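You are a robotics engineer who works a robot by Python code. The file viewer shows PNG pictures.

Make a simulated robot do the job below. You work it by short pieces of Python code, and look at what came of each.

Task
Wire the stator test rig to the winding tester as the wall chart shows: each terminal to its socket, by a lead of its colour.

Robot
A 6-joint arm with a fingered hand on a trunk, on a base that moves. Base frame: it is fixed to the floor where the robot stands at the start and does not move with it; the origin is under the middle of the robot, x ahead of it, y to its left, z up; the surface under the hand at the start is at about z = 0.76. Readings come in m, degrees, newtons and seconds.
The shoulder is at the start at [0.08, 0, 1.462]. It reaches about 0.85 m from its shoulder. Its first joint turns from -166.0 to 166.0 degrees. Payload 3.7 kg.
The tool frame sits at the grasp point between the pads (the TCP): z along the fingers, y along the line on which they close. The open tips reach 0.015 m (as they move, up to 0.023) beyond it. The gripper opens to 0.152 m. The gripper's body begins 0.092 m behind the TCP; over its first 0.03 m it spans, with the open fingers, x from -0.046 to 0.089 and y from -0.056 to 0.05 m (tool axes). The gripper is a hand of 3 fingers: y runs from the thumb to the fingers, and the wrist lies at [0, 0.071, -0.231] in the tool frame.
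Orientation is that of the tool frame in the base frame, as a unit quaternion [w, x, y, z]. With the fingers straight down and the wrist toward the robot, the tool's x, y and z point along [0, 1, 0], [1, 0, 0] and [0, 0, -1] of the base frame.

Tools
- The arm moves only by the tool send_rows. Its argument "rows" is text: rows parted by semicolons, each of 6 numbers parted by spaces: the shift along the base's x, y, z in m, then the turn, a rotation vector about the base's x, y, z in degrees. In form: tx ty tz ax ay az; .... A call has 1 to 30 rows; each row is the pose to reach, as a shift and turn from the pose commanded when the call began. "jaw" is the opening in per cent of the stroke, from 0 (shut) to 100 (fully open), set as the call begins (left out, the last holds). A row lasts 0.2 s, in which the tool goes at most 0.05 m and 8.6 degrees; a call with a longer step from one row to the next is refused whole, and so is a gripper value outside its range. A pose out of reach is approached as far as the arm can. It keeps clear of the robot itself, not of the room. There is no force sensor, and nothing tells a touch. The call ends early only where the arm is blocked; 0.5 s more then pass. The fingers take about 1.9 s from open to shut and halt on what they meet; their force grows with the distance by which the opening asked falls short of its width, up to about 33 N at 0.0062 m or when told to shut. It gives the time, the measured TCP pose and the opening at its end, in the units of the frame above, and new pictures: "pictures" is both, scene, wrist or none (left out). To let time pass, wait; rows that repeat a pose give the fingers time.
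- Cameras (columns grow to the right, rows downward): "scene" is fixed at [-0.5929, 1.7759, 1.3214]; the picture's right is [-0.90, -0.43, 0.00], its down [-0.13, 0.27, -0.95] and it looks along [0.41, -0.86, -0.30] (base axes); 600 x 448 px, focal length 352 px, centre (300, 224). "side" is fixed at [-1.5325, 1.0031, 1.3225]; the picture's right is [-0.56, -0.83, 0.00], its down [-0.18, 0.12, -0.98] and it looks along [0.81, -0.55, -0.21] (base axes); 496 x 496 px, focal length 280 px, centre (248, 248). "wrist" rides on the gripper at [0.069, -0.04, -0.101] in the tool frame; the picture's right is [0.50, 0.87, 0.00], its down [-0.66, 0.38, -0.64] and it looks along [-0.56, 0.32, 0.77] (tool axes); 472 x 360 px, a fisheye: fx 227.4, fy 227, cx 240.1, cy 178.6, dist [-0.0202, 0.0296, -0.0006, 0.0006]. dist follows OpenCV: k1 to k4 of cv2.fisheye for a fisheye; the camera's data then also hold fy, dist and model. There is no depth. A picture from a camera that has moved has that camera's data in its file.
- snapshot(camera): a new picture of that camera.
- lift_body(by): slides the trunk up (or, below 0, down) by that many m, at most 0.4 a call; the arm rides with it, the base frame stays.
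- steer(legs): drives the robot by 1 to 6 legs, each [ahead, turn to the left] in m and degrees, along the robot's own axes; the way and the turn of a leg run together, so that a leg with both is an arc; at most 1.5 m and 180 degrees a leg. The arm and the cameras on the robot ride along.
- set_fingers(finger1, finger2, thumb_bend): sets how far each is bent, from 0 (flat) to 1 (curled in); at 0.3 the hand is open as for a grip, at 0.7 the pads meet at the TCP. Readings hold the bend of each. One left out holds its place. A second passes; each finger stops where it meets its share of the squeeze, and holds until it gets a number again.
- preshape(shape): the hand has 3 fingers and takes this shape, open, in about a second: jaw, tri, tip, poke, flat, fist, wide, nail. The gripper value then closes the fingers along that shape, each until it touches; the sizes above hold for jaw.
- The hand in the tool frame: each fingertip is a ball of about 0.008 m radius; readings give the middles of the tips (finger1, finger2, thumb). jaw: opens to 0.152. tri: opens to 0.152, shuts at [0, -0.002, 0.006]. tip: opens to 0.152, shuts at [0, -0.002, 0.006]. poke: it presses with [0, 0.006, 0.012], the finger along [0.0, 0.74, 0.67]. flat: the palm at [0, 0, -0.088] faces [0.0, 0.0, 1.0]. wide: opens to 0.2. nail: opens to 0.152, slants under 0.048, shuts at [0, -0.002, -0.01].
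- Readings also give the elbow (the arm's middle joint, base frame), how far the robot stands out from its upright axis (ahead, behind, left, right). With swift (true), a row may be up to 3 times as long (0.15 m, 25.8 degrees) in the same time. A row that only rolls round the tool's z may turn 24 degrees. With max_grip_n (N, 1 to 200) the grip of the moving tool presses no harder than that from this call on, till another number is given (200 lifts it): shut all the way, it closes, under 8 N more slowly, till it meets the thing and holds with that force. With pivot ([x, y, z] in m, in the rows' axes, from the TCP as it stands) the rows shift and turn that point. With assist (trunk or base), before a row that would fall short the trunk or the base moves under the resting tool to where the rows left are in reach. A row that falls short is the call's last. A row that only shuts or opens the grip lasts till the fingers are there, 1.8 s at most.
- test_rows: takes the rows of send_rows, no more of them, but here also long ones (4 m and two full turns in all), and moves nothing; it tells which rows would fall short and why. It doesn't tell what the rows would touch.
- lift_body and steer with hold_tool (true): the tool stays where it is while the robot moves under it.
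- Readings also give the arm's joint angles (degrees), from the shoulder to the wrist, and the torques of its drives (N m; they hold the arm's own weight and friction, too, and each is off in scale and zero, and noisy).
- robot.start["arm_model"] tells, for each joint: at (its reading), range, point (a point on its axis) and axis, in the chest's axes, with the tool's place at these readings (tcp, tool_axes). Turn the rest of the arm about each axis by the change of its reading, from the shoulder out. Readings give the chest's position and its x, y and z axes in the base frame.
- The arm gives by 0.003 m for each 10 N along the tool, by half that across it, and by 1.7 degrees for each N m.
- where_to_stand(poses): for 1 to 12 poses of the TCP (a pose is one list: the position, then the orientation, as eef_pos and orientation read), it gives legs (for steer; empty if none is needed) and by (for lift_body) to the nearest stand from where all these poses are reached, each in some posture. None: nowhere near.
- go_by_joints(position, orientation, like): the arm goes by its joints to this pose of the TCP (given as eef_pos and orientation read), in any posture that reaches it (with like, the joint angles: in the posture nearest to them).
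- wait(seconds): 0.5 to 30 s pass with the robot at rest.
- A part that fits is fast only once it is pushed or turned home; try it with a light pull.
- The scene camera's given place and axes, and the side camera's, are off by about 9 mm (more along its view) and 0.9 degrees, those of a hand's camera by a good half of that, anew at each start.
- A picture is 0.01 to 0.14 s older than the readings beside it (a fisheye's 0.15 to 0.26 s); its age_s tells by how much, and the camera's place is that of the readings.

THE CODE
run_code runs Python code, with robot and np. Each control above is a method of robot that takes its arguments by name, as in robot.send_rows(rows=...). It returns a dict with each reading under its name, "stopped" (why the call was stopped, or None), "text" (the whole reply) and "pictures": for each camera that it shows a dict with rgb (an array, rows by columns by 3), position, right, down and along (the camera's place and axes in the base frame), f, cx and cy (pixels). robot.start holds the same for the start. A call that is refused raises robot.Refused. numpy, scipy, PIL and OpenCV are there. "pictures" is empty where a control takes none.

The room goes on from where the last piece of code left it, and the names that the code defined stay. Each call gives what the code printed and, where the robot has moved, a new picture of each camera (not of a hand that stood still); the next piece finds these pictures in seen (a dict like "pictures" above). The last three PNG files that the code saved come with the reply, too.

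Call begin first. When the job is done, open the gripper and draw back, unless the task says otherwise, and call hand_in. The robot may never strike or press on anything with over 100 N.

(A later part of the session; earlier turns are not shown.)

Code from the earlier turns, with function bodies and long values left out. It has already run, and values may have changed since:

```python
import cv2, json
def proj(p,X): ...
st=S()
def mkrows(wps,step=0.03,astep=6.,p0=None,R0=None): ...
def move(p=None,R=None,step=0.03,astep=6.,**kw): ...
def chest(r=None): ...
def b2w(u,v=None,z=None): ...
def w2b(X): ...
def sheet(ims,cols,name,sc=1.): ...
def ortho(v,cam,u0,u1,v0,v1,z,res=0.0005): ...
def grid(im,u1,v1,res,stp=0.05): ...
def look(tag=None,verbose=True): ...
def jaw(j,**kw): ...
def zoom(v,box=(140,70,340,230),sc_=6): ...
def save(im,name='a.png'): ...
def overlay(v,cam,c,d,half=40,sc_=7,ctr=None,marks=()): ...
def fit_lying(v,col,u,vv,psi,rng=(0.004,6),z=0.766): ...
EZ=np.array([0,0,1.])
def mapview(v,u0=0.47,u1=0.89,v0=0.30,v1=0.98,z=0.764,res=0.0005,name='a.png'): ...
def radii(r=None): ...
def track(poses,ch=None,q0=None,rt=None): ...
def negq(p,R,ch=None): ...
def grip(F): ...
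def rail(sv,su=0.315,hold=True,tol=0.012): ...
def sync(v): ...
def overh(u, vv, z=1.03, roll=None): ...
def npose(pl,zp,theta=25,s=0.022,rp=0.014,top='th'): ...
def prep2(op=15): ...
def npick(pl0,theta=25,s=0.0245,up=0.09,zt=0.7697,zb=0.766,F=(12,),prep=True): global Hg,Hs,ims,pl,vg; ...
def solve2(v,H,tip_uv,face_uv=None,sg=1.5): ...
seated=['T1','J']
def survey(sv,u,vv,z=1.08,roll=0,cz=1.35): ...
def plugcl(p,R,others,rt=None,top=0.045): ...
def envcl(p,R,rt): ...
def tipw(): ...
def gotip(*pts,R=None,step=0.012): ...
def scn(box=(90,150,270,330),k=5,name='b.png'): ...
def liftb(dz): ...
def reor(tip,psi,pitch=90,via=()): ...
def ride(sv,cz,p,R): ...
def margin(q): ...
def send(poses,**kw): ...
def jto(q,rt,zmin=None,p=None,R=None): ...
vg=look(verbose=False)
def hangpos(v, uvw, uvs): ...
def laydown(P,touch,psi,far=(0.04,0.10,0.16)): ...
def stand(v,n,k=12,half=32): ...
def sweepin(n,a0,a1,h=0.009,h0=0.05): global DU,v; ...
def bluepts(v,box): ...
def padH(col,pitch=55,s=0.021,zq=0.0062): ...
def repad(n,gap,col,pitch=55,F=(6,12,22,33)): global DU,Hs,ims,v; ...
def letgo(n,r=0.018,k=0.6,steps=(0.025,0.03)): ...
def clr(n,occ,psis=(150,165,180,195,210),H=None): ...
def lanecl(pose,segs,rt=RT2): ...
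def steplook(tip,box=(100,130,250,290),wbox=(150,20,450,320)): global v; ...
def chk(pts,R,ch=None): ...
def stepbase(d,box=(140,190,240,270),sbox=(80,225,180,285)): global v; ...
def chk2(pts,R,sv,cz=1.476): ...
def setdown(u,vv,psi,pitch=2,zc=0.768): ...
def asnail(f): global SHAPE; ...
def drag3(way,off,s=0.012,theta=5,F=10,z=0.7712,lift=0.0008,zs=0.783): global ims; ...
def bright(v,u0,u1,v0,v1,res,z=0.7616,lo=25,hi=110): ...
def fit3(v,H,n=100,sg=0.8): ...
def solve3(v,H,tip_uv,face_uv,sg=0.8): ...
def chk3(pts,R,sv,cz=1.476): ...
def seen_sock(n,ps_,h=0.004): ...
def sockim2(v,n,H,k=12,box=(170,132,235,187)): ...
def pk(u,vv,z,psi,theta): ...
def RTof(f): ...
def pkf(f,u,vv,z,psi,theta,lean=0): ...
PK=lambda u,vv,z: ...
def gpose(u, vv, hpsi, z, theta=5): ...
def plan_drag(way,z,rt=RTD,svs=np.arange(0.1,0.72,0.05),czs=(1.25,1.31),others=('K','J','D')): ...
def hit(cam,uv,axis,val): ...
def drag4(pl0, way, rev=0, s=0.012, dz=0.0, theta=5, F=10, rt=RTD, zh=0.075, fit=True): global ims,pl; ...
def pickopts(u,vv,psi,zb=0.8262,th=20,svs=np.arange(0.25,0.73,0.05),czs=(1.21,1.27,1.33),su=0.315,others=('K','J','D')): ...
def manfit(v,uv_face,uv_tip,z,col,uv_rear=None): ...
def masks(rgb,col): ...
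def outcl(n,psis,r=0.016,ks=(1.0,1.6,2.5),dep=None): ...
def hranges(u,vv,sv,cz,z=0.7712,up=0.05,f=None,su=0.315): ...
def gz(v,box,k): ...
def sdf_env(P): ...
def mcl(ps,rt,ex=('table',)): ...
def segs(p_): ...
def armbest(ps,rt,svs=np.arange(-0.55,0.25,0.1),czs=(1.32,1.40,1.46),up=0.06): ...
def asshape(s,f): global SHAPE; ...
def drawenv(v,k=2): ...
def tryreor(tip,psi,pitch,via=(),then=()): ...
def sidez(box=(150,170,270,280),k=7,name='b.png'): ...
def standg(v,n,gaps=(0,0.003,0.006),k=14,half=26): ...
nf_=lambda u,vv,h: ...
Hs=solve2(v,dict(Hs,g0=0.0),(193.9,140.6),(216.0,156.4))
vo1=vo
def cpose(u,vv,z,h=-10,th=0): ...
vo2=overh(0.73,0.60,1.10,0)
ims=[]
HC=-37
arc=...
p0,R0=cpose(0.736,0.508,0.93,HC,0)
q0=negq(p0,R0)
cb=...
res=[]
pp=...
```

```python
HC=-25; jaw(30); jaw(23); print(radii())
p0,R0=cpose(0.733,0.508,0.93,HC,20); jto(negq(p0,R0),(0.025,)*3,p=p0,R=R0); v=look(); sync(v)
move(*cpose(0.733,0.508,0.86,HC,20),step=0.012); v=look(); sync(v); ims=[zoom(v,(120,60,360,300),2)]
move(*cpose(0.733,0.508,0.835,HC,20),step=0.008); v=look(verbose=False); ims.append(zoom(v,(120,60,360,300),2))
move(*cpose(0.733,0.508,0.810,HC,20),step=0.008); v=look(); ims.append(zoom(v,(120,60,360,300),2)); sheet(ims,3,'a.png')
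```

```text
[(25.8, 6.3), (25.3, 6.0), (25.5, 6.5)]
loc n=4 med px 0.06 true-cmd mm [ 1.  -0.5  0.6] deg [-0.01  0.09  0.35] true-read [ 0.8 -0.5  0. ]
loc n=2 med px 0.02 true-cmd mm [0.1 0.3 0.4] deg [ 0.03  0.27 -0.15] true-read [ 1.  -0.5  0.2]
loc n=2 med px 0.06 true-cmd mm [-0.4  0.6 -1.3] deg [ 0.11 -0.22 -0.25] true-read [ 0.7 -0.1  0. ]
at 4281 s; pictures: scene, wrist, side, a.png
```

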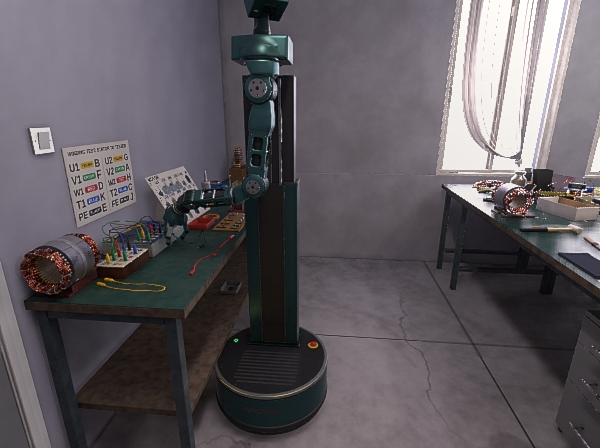

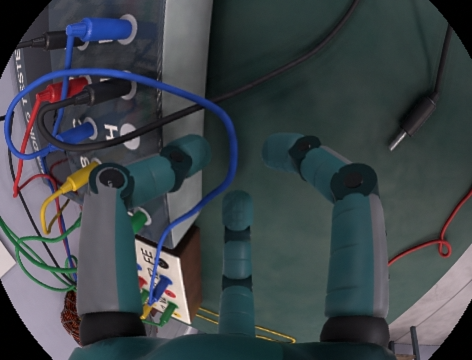

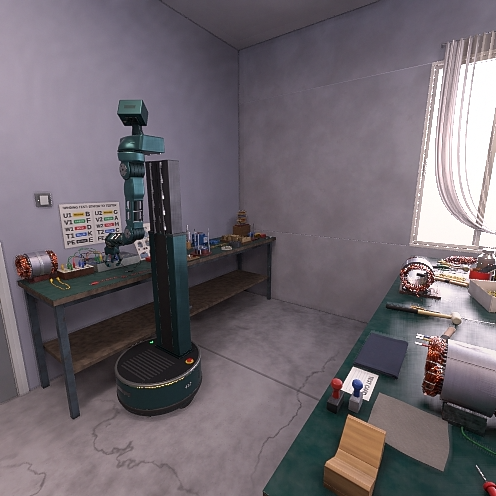

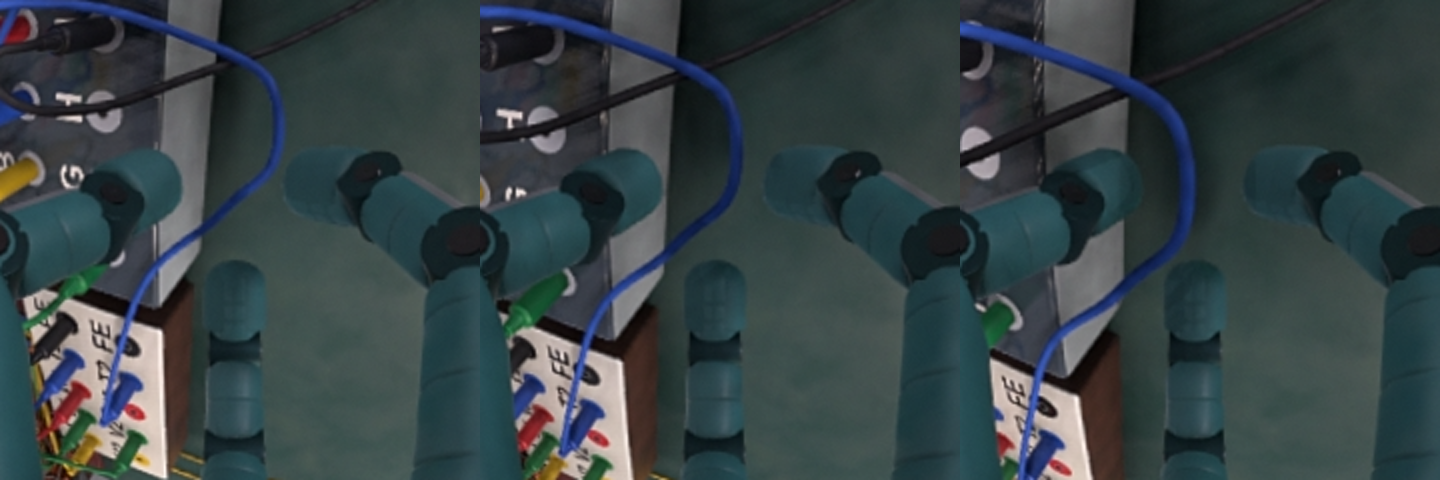

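```python
im=zoom(v,(120,60,360,300),3.5).copy()
for (a,b,r_),col in zip(cb,[(255,255,0)]*4+[(255,0,0)]*2):
    for uv in proj(v['cam'],b2w(np.linspace(a,b,12))): cv2.circle(im,tuple(int(t) for t in (uv-[120,60]+0.5)*3.5),2,col,-1)
for k in (0,0.01,0.02,0.03):
    uv=proj(v['cam'],v['p']+v['R']@(EZ*(0.006-k))); cv2.circle(im,tuple(int(t) for t in (uv-[120,60]+0.5)*3.5),3,(255,255,255),-1)
save(im,'a.png'); print(w2b(v['p']),w2b(v['cam']) if not isinstance(v['cam'],(dict,tuple)) else '')
```

```text
[0.73072672 0.50950073 0.81432464]
at 4281 s; pictures: a.png
```

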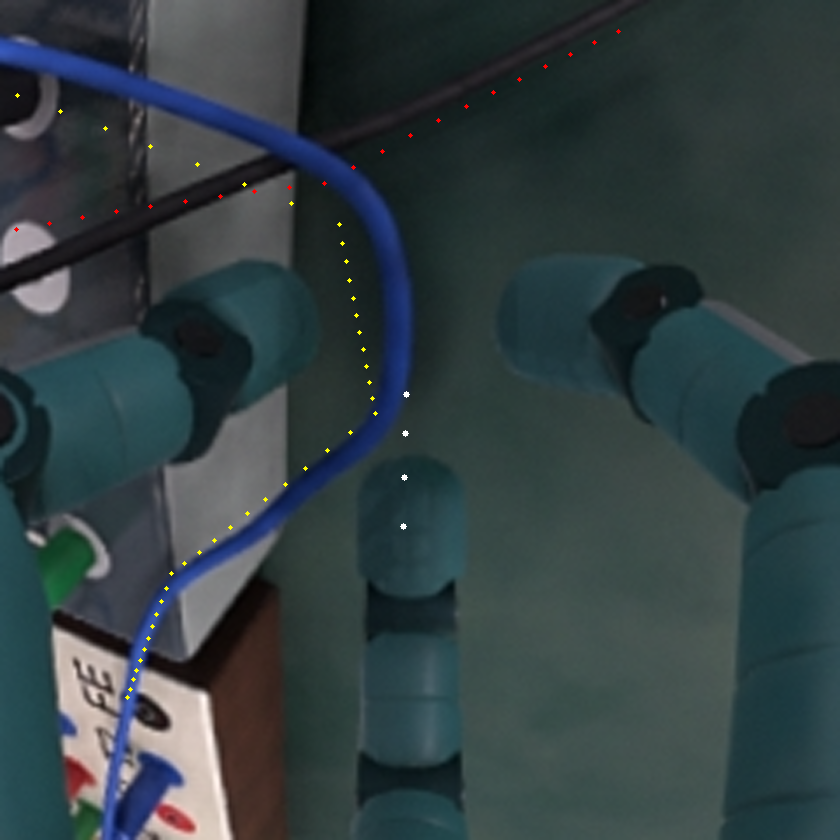

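```python
move(*cpose(0.733,0.508,0.807,HC,20),step=0.004); jaw(0,max_grip_n=8); print(radii()); v=look(verbose=False); ims=[zoom(v,(40,20,380,360),1.4)]
for a in [(0.735,0.51,0.86,15),(0.755,0.52,0.92,10)]:
    send(mkrows([cpose(*a[:3],HC,a[3])],0.010,4)); v=look(verbose=False); ims.append(zoom(v,(40,20,380,360),1.4))
sheet(ims,3,'a.png'); scn((80,150,220,300),6)
```

```text
[(7.1, 10.1), (8.2, 8.9), (7.7, 7.6)]
at 4290 s; pictures: scene, wrist, side, a.png, b.png
```

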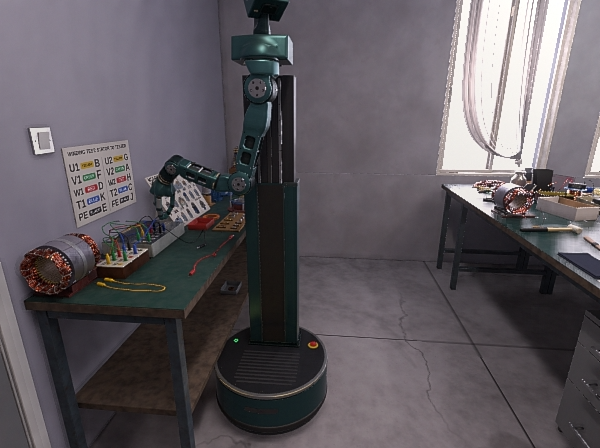

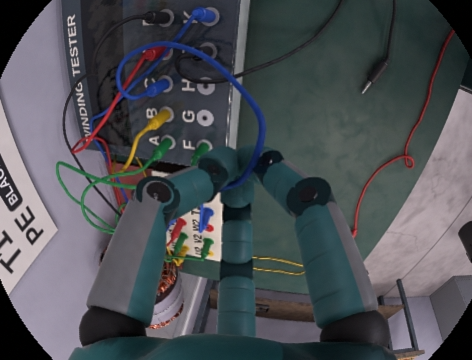

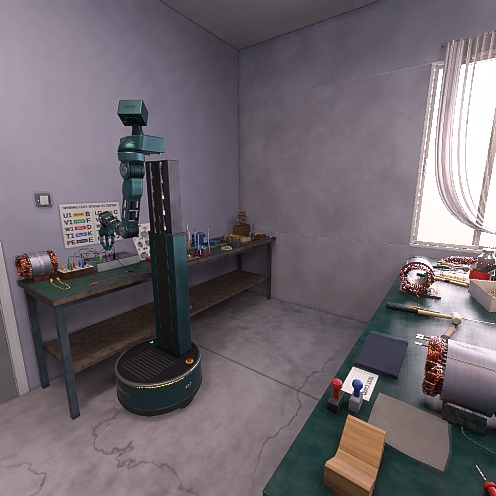

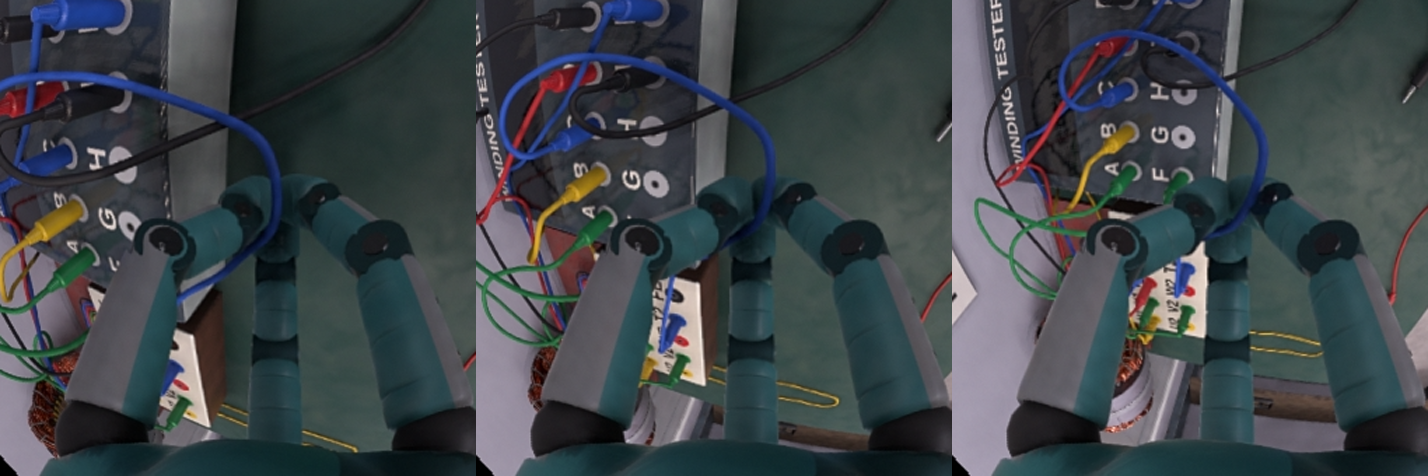

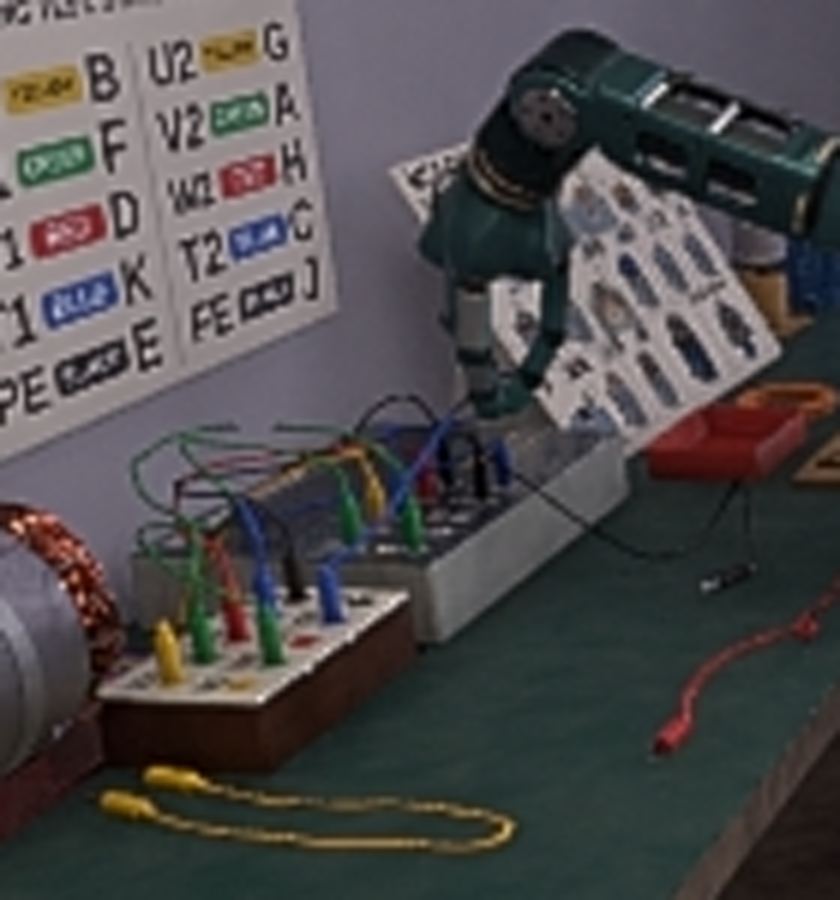

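```python
ims=[]
for a in [(0.80,0.56,0.99,10),(0.87,0.58,0.995,15),(0.935,0.585,0.955,20)]:
    ps=mkrows([cpose(*a[:3],HC,a[3])],0.010,4); tr=track(ps,rt=(0.008,)*3); assert tr and tr['margin']>2 and min(x[0] for x in tr['cl'].values())>0.005,tr
    send(ps); v=look(verbose=False); ims.append(zoom(v,(60,0,420,360),1.4))
print(tr); sheet(ims,3,'a.png'); scn((60,150,220,300),6)
```

```text
{'margin': np.float64(26.1), 'jump': np.float64(4.1), 'q': array([  81.,   37.,    0.,   59.,  -40.,  -48., -132.]), 'cl': {'arm': (0.147, 'wall'), 'fing': (0.026, 'wall'), 'body': (0.056, 'wall')}}
at 4298 s; pictures: scene, wrist, side, a.png, b.png
```

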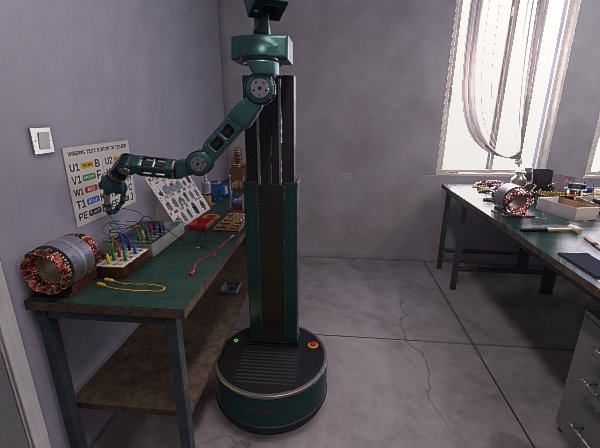

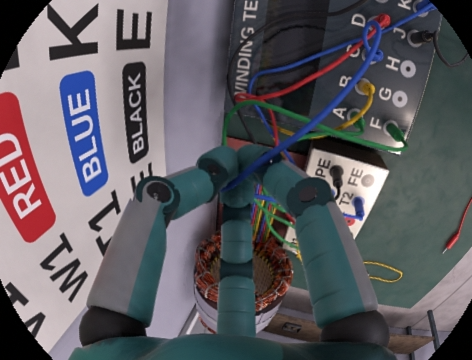

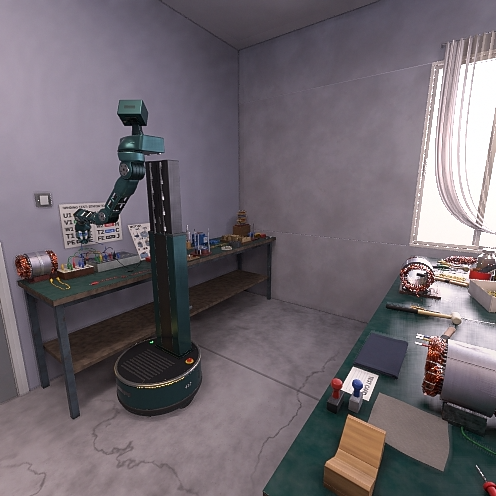

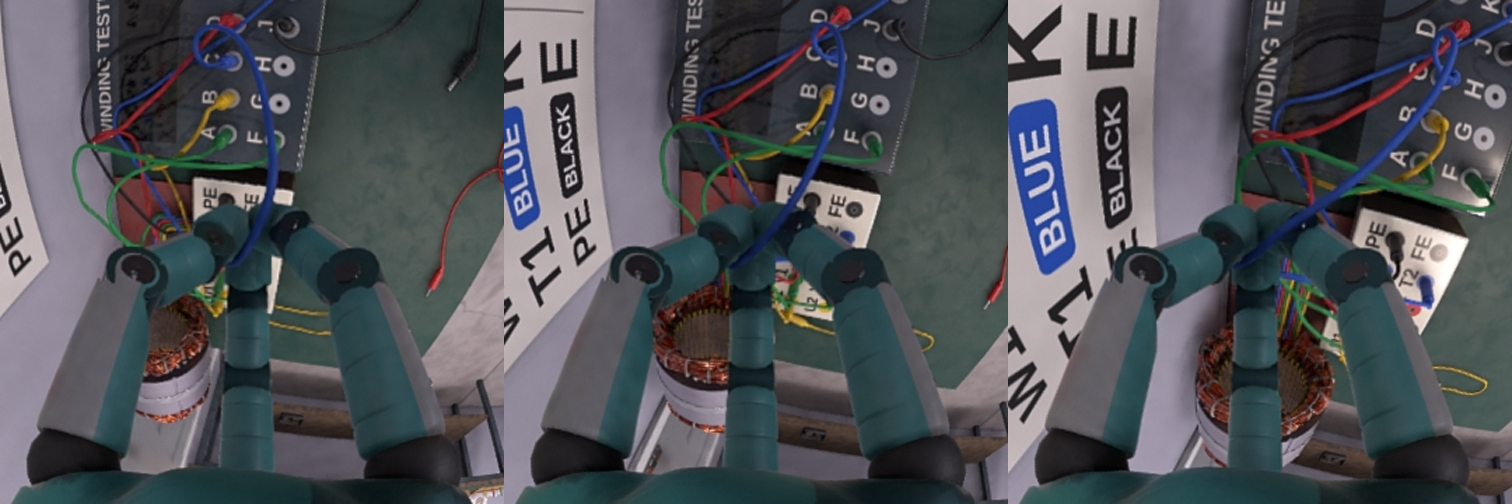

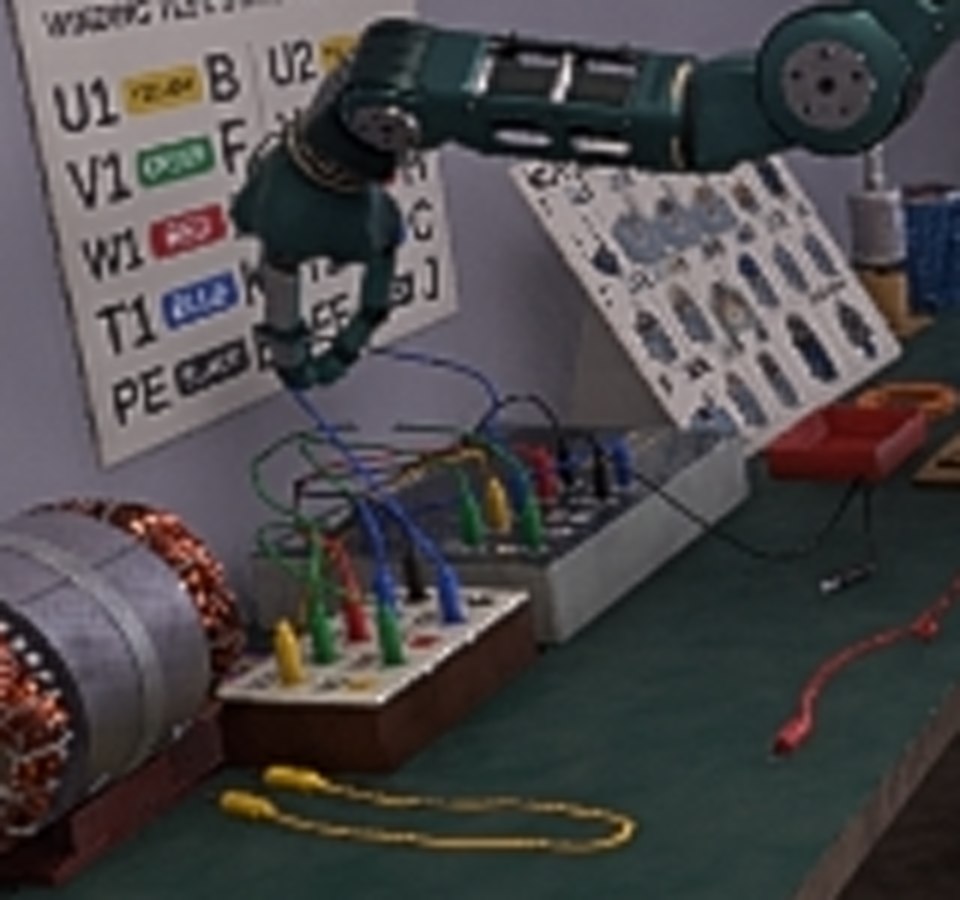

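```python
move(*cpose(0.938,0.585,0.94,HC,20),step=0.008); print(envcl(st.p,st.R,(0.028,)*3)); jaw(26); v=look(verbose=False); ims=[zoom(v,(60,0,420,360),1.0)]
for z in (0.975,1.01,1.06):
    move(*cpose(0.938,0.585,z,HC,20),step=0.01); v=look(verbose=False); ims.append(zoom(v,(60,0,420,360),1.0))
sheet(ims,4,'a.png'); scn((60,150,220,300),6)
```

```text
{'wall': 13}
at 4306 s; pictures: scene, wrist, side, a.png, b.png
```

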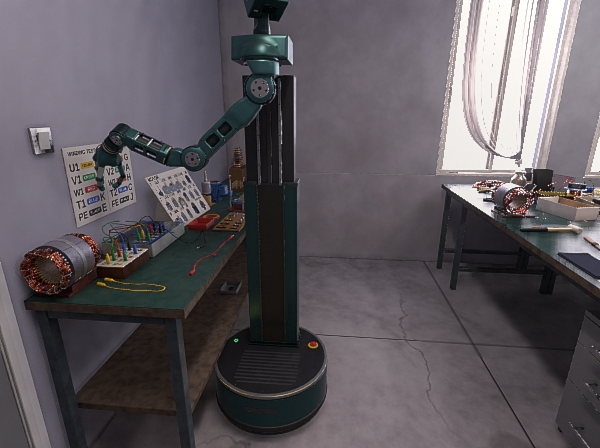

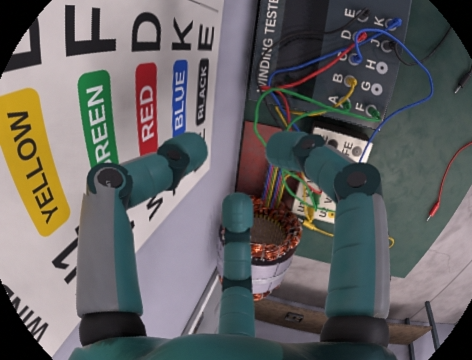

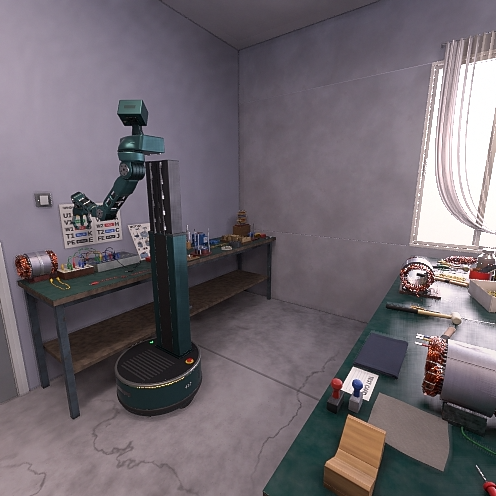

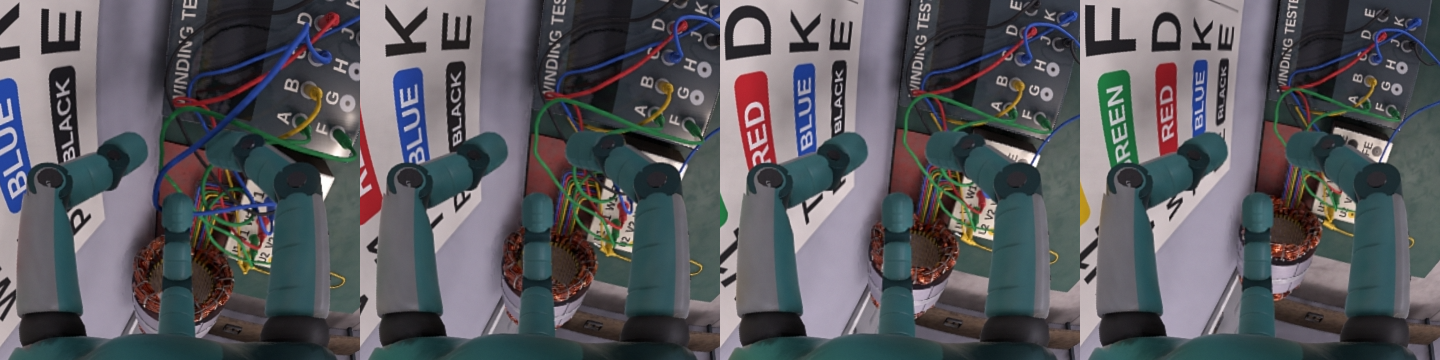

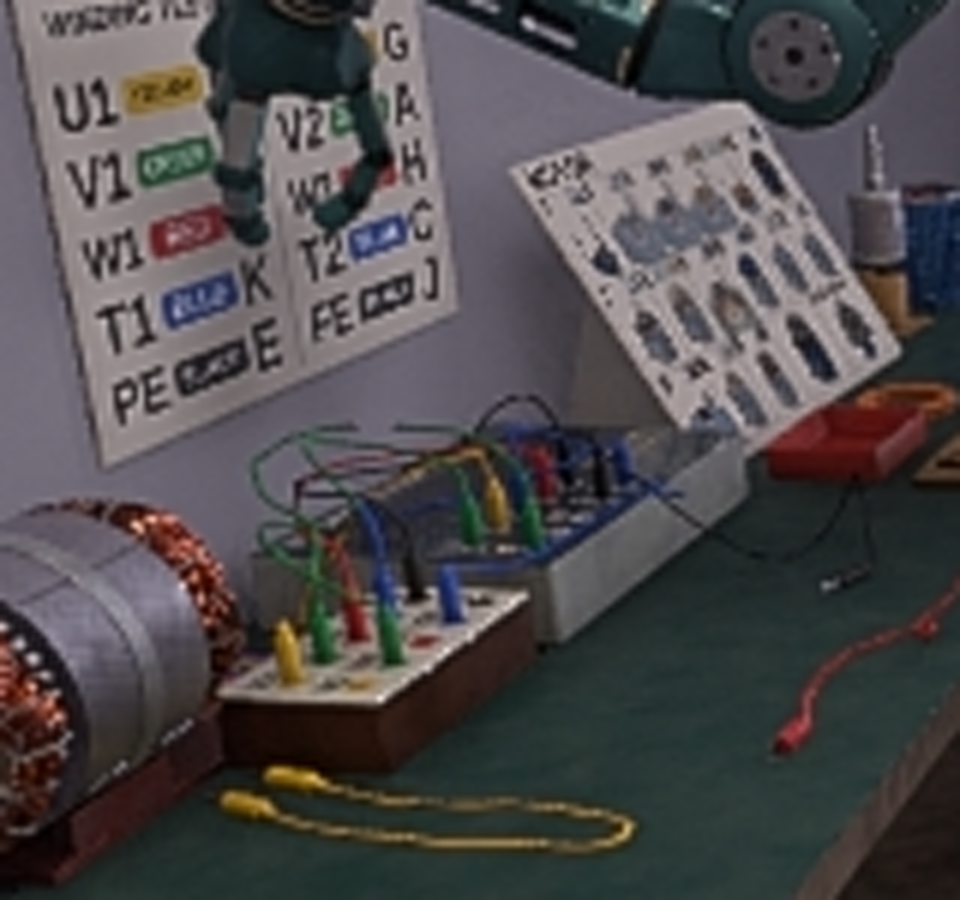

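```python
move(*cpose(0.80,0.60,1.05,HC,10),step=0.02); grip(200); jaw(100); vo=survey(0.47,0.66,0.68,1.06,0,1.35)
mapview(vo,0.47,0.80,0.40,0.90,res=0.0006,name='a.png')
pl=fit_lying(vo,'red',0.557,0.741,90,rng=(0.008,10)); print(pl['b'],pl['psi'],pl['score']); save(overlay(vo,vo['cam'],pl['c'],pl['d'],40,6),'b.png')
for sv in (0.36,0.42,0.47,0.52,0.58): print(sv,hranges(pl['b'][0],pl['b'][1],sv,1.35,f=nf_,up=0.1))
```

```text
base {'u': 0.313, 'v': 0.388, 'hd': 90.3, 'su': 0.313, 'sv': 0.471, 'z': 1.35}
loc n=15 med px 0.04 true-cmd mm [-0.2 -1.7  1.4] deg [ 0.07 -0.2  -0.24] true-read [ 0.2 -0.1 -0.2]
[0.55788138 0.7413171  0.766     ] 90.26639149458555 36.98757553100586
0.36 [(-20, 50), (65, 135)]
0.42 [(-35, 45), (60, 140)]
0.47 [(-35, 40), (55, 130)]
0.52 [(-35, 35), (50, 120)]
0.58 [(-40, 30), (40, 105)]
at 4330 s; pictures: scene, wrist, side, a.png, b.png
```

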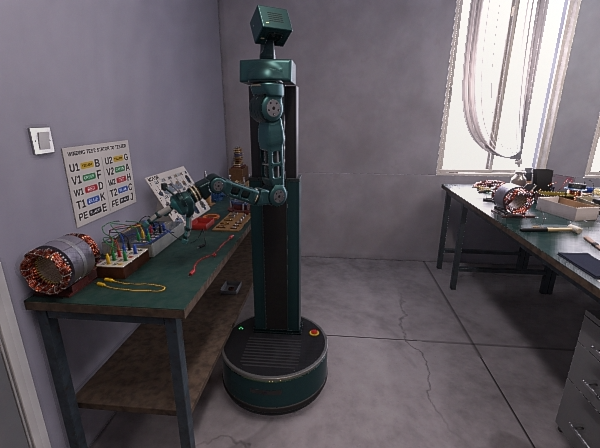

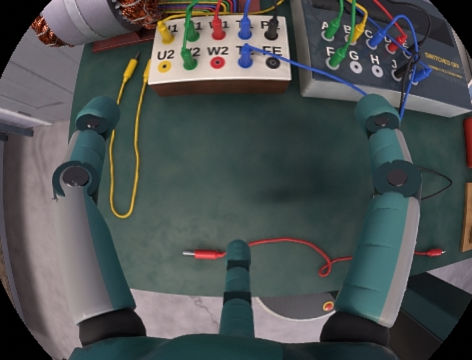

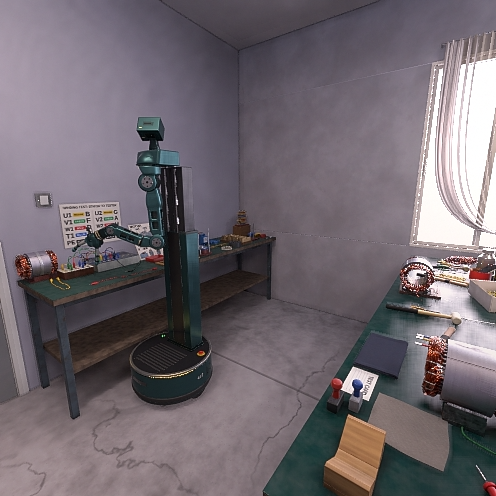

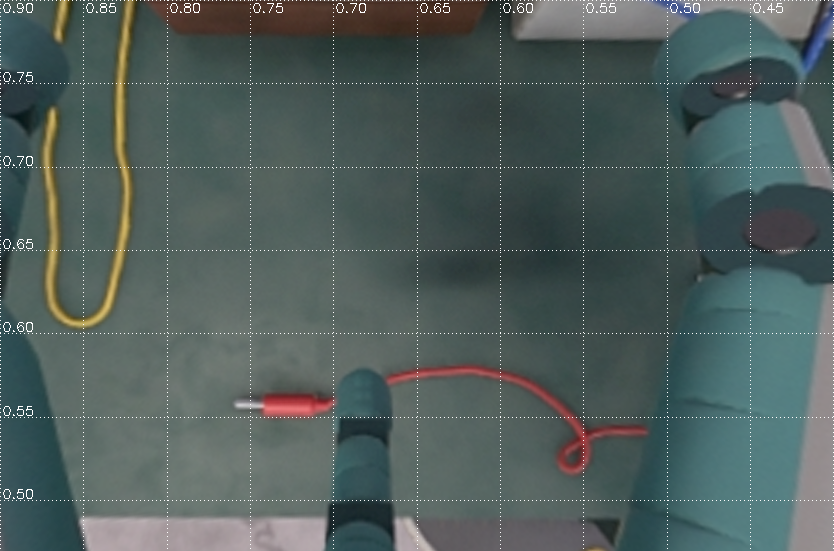

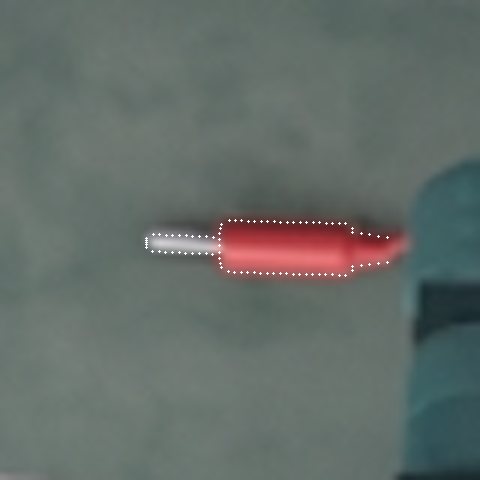

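```python
prep2(); ride(0.471,1.35,*npose(pl,0.89,21,0.021)); npick(pl,theta=21,s=0.022,up=0.10,zt=0.7697); print(Hs['x'].round(1))
```

```text
{'margin': np.float64(34.3), 'jump': np.float64(3.5), 'q': array([ 66.,  -4.,   0.,  90.,  60., -67.,  99.]), 'cl': {'arm': (0.142, 'table'), 'fing': (0.002, 'table'), 'body': (0.071, 'table')}}
plug [0.5588 0.742  0.766 ] 88.6 25 nf 0
offset [ 0.5 -0.8  0.1] plug [0.5586 0.7415 0.766 ] 87.9 28
lag -0.1 torque -0.3
 close 8 [(14.6, -7.3), (14.1, -8.1)]
on table [-3.9  0.6 22.4 68.8 -0.3] 29
[(11.6, -0.3), (11.6, -1.2), (-29.7, -39.6)]
held [-12.3   0.   27.8  61.6  -1.2] 20 [(11.6, -0.3), (11.6, -1.2)]
[-12.3   0.   27.8  61.6  -1.2]
at 4359 s; pictures: scene, wrist, side, b.png, a.png
```

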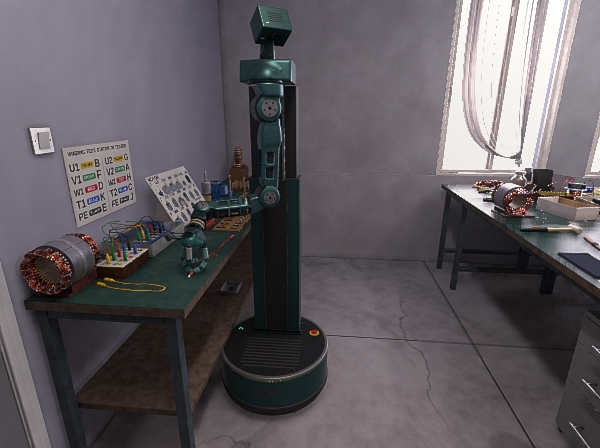

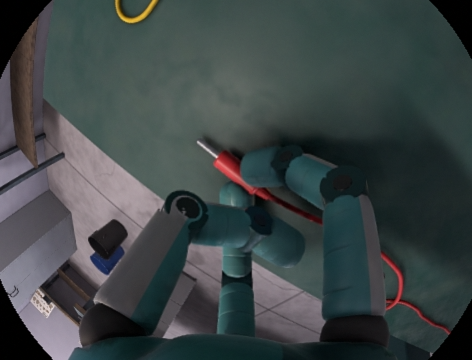

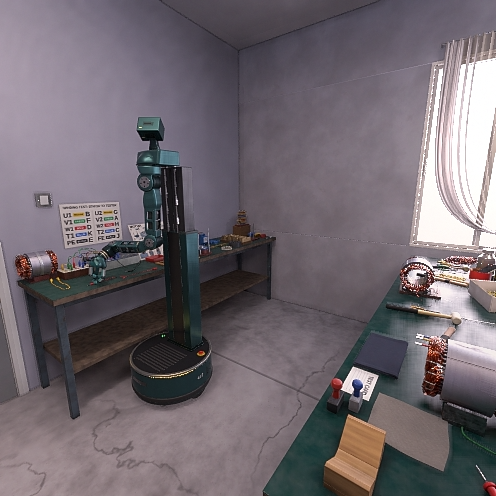

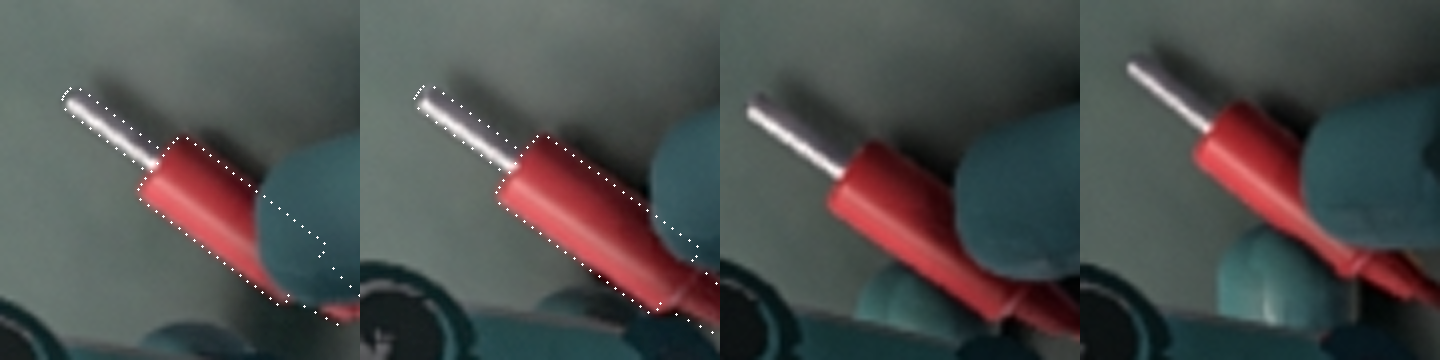

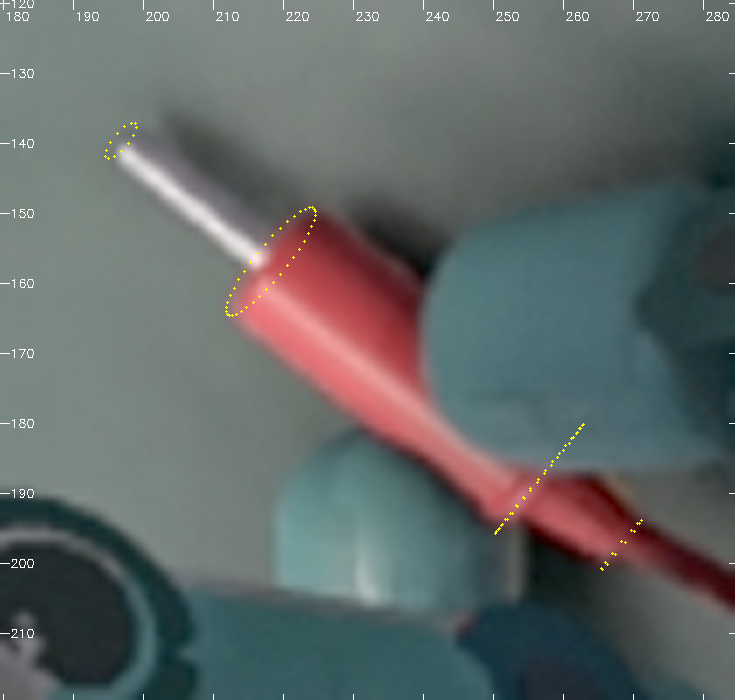

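```python
Hs=solve2(vg,Hs,(197.6,140.3),(219.0,157.2))
gotip((0.575,0.755,0.83),(0.63,0.745,0.88)); rail(0.42); liftb(1.477-chest()[0][2])
print(tryreor((0.645,0.715,1.12),90,-15,then=((0.645,0.715,1.325),)))
v=look(verbose=False); scn((110,170,270,310),6)
```

```text
held [-12.5   0.   27.5  61.1  -1.7]
[0.63  0.745 0.88 ] [ 74.   6.   0. 107.  56. -86. 119.] [(11.6, -0.3), (11.6, -1.2)]
base {'u': 0.311, 'v': 0.342, 'hd': 90.4, 'su': 0.312, 'sv': 0.42, 'z': 1.351}
chest 1.477 [0.631 0.746 1.005] [(11.6, -0.3), (11.6, -1.2)]
{'margin': np.float64(12.9), 'jump': np.float64(3.4), 'q': array([ 82.,  31.,   0., 130.,  78., -92., 159.]), 'cl': {'arm': (0.317, 'wall'), 'fing': (0.247, 'rig'), 'body': (0.266, 'wall')}}
at 4366 s; pictures: scene, wrist, side, b.png
```

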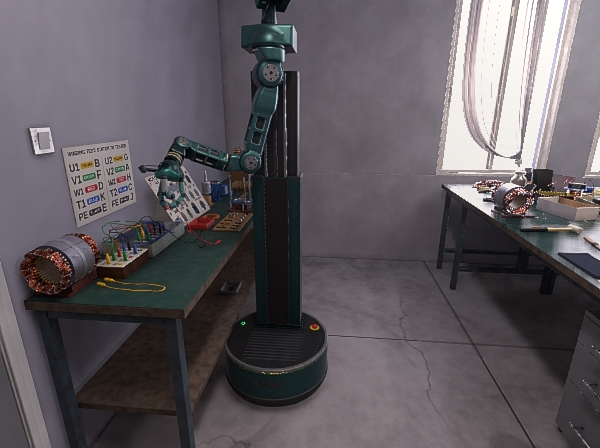

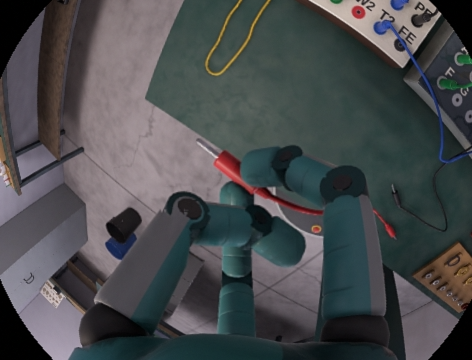

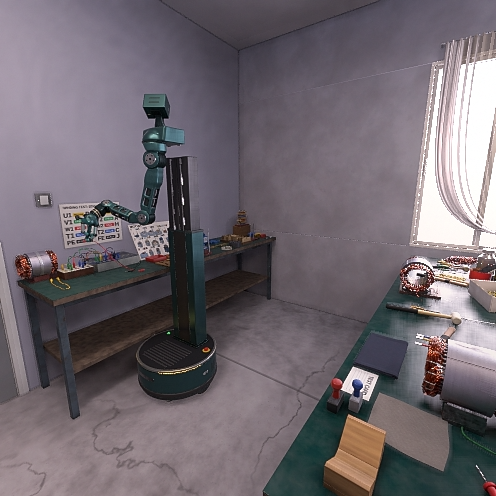

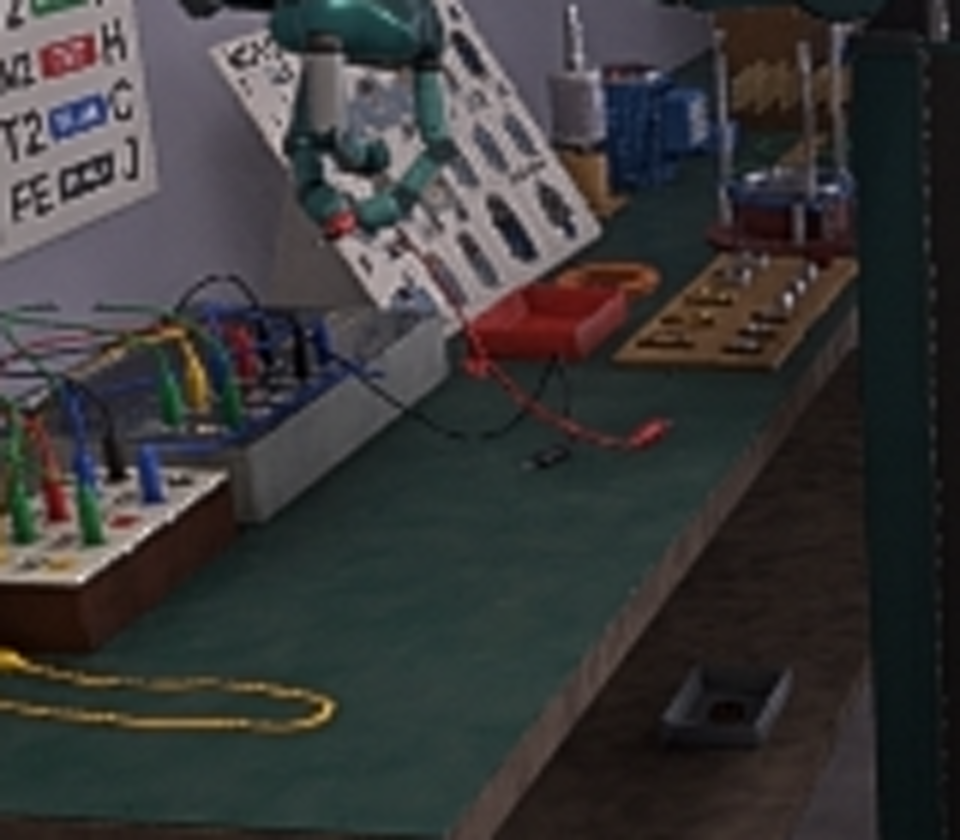

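```python
reor((0.645,0.715,1.12),90,-15); gotip((0.645,0.715,1.325),step=0.008); st.r=robot.wait(seconds=3); v=look(verbose=False); scn((110,80,270,300),4); save(zoom(v,(200,100,440,340),3.5),'a.png')
```

```text
[0.645 0.715 1.12 ] [ 82.   7.   0. 111.  79. -83. 117.] [(11.6, -0.3), (11.6, -1.2)]
[0.645 0.715 1.325] [ 82.  31.   0. 130.  78. -92. 159.] [(11.6, -0.3), (11.6, -1.2)]
at 4378 s; pictures: scene, wrist, side, b.png, a.png
```

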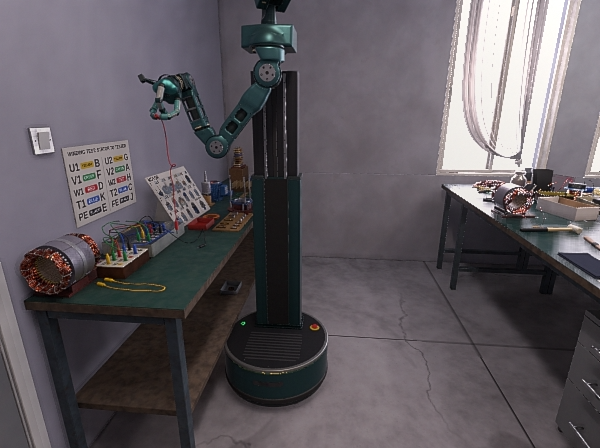

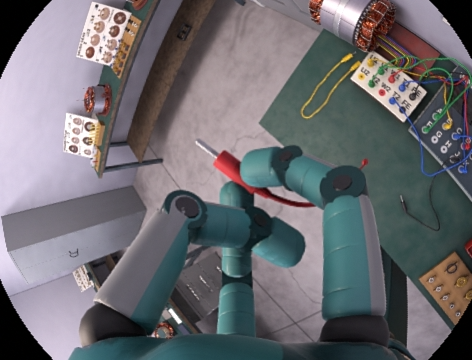

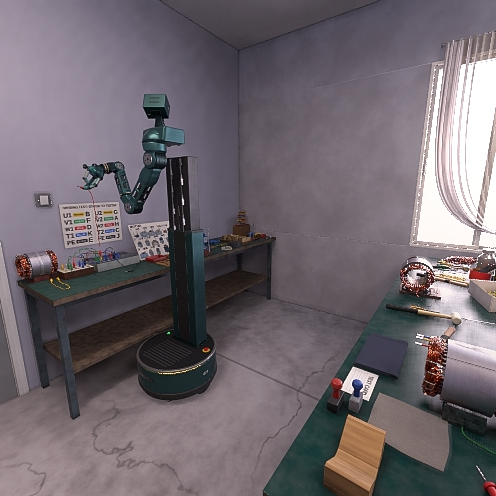

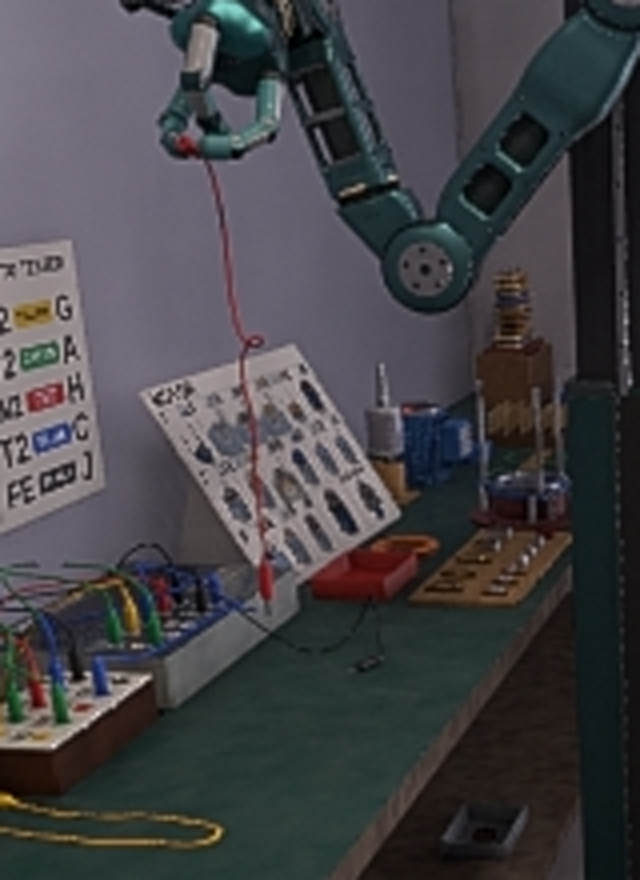

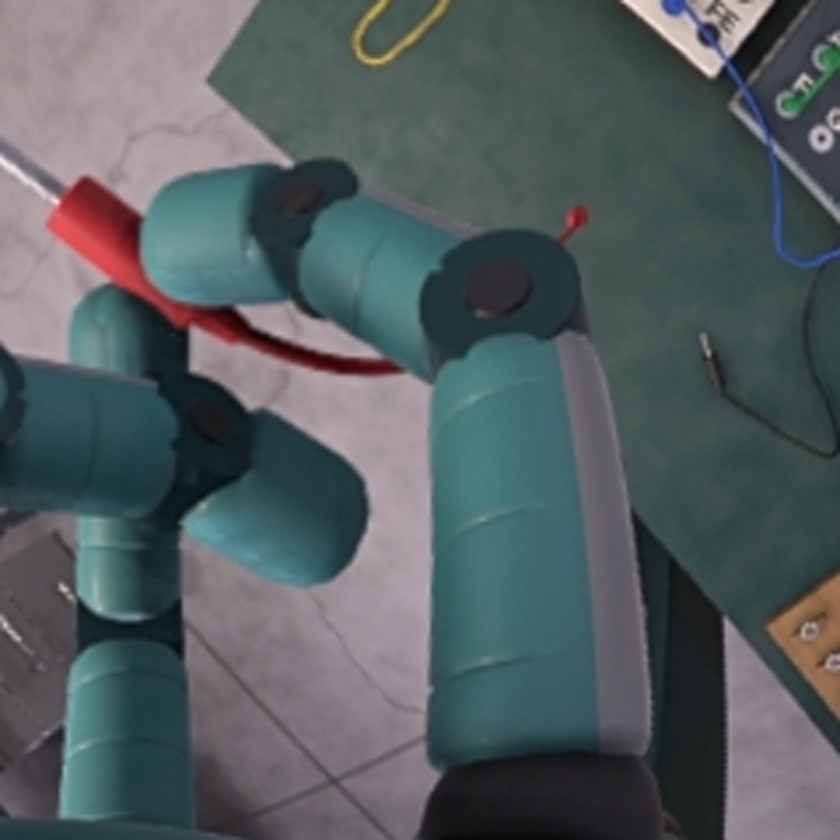

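```python
st.r=robot.wait(seconds=3); v=look(verbose=False); scn((160,205,195,245),18); save(zoom(v,(340,140,390,190),12),'a.png')
P=hangpos(v,(364.9,162),(176.75,229.5))
```

```text
face [0.645 0.627 0.896] hang 0.447
at 4381 s; pictures: scene, wrist, side, b.png, a.png
```

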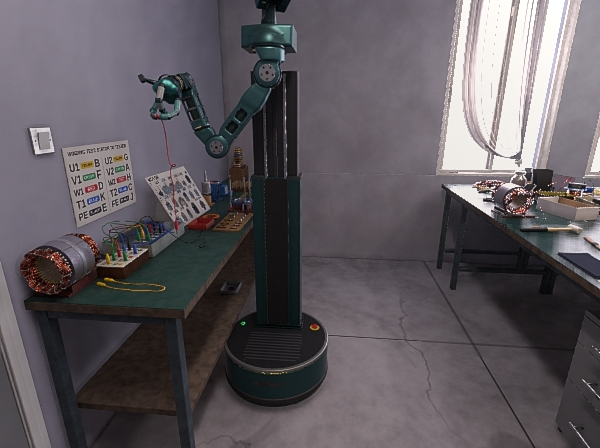

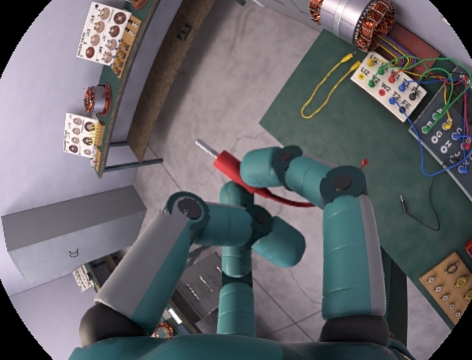

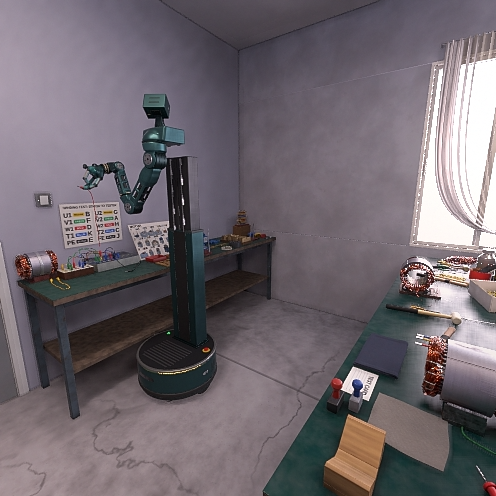

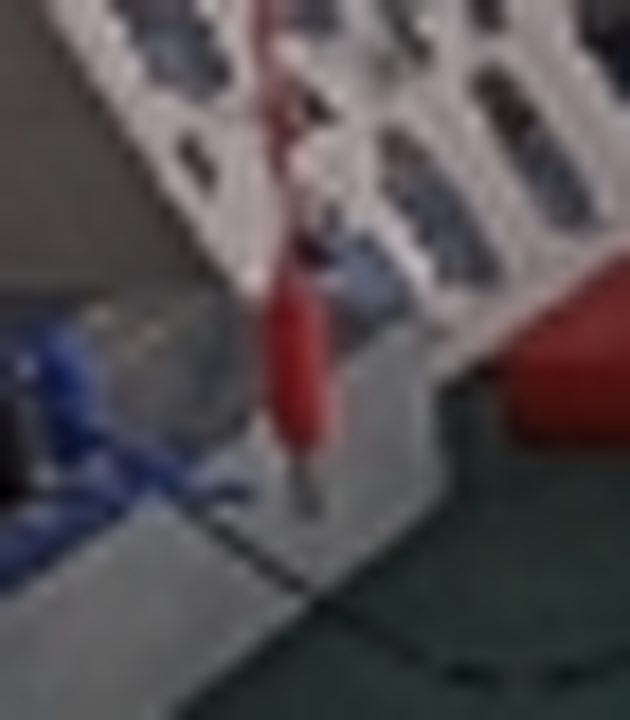

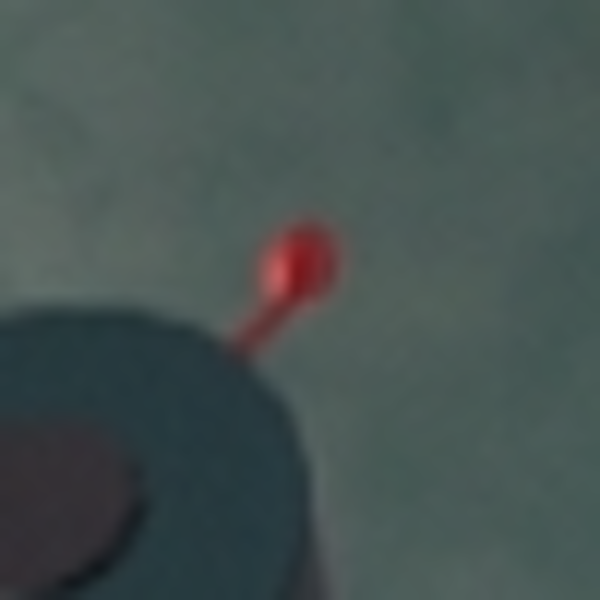

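```python
laydown(P,(0.64,0.675),88,far=(0.04,0.09,0.13)); v=look(verbose=False); scn((110,120,270,300),5)
print(tryreor((0.78,0.50,0.99),180,90))
```

```text
[0.64  0.763 1.242] [ 73.  19.   0. 124.  71. -83. 143.] [(11.6, -0.3), (11.6, -1.2)]
[0.636 0.633 1.107] [ 97.   4.   0. 111.  86. -96. 113.] [(11.6, -0.3), (11.6, -1.2)]
{'margin': np.float64(13.8), 'jump': np.float64(4.5), 'q': array([ 78.,   2.,   0., 110.,  -2., -90.,   9.]), 'cl': {'arm': (0.329, 'wall'), 'fing': (0.189, 'mchart'), 'body': (0.233, 'tester')}}
at 4394 s; pictures: scene, wrist, side, b.png
```

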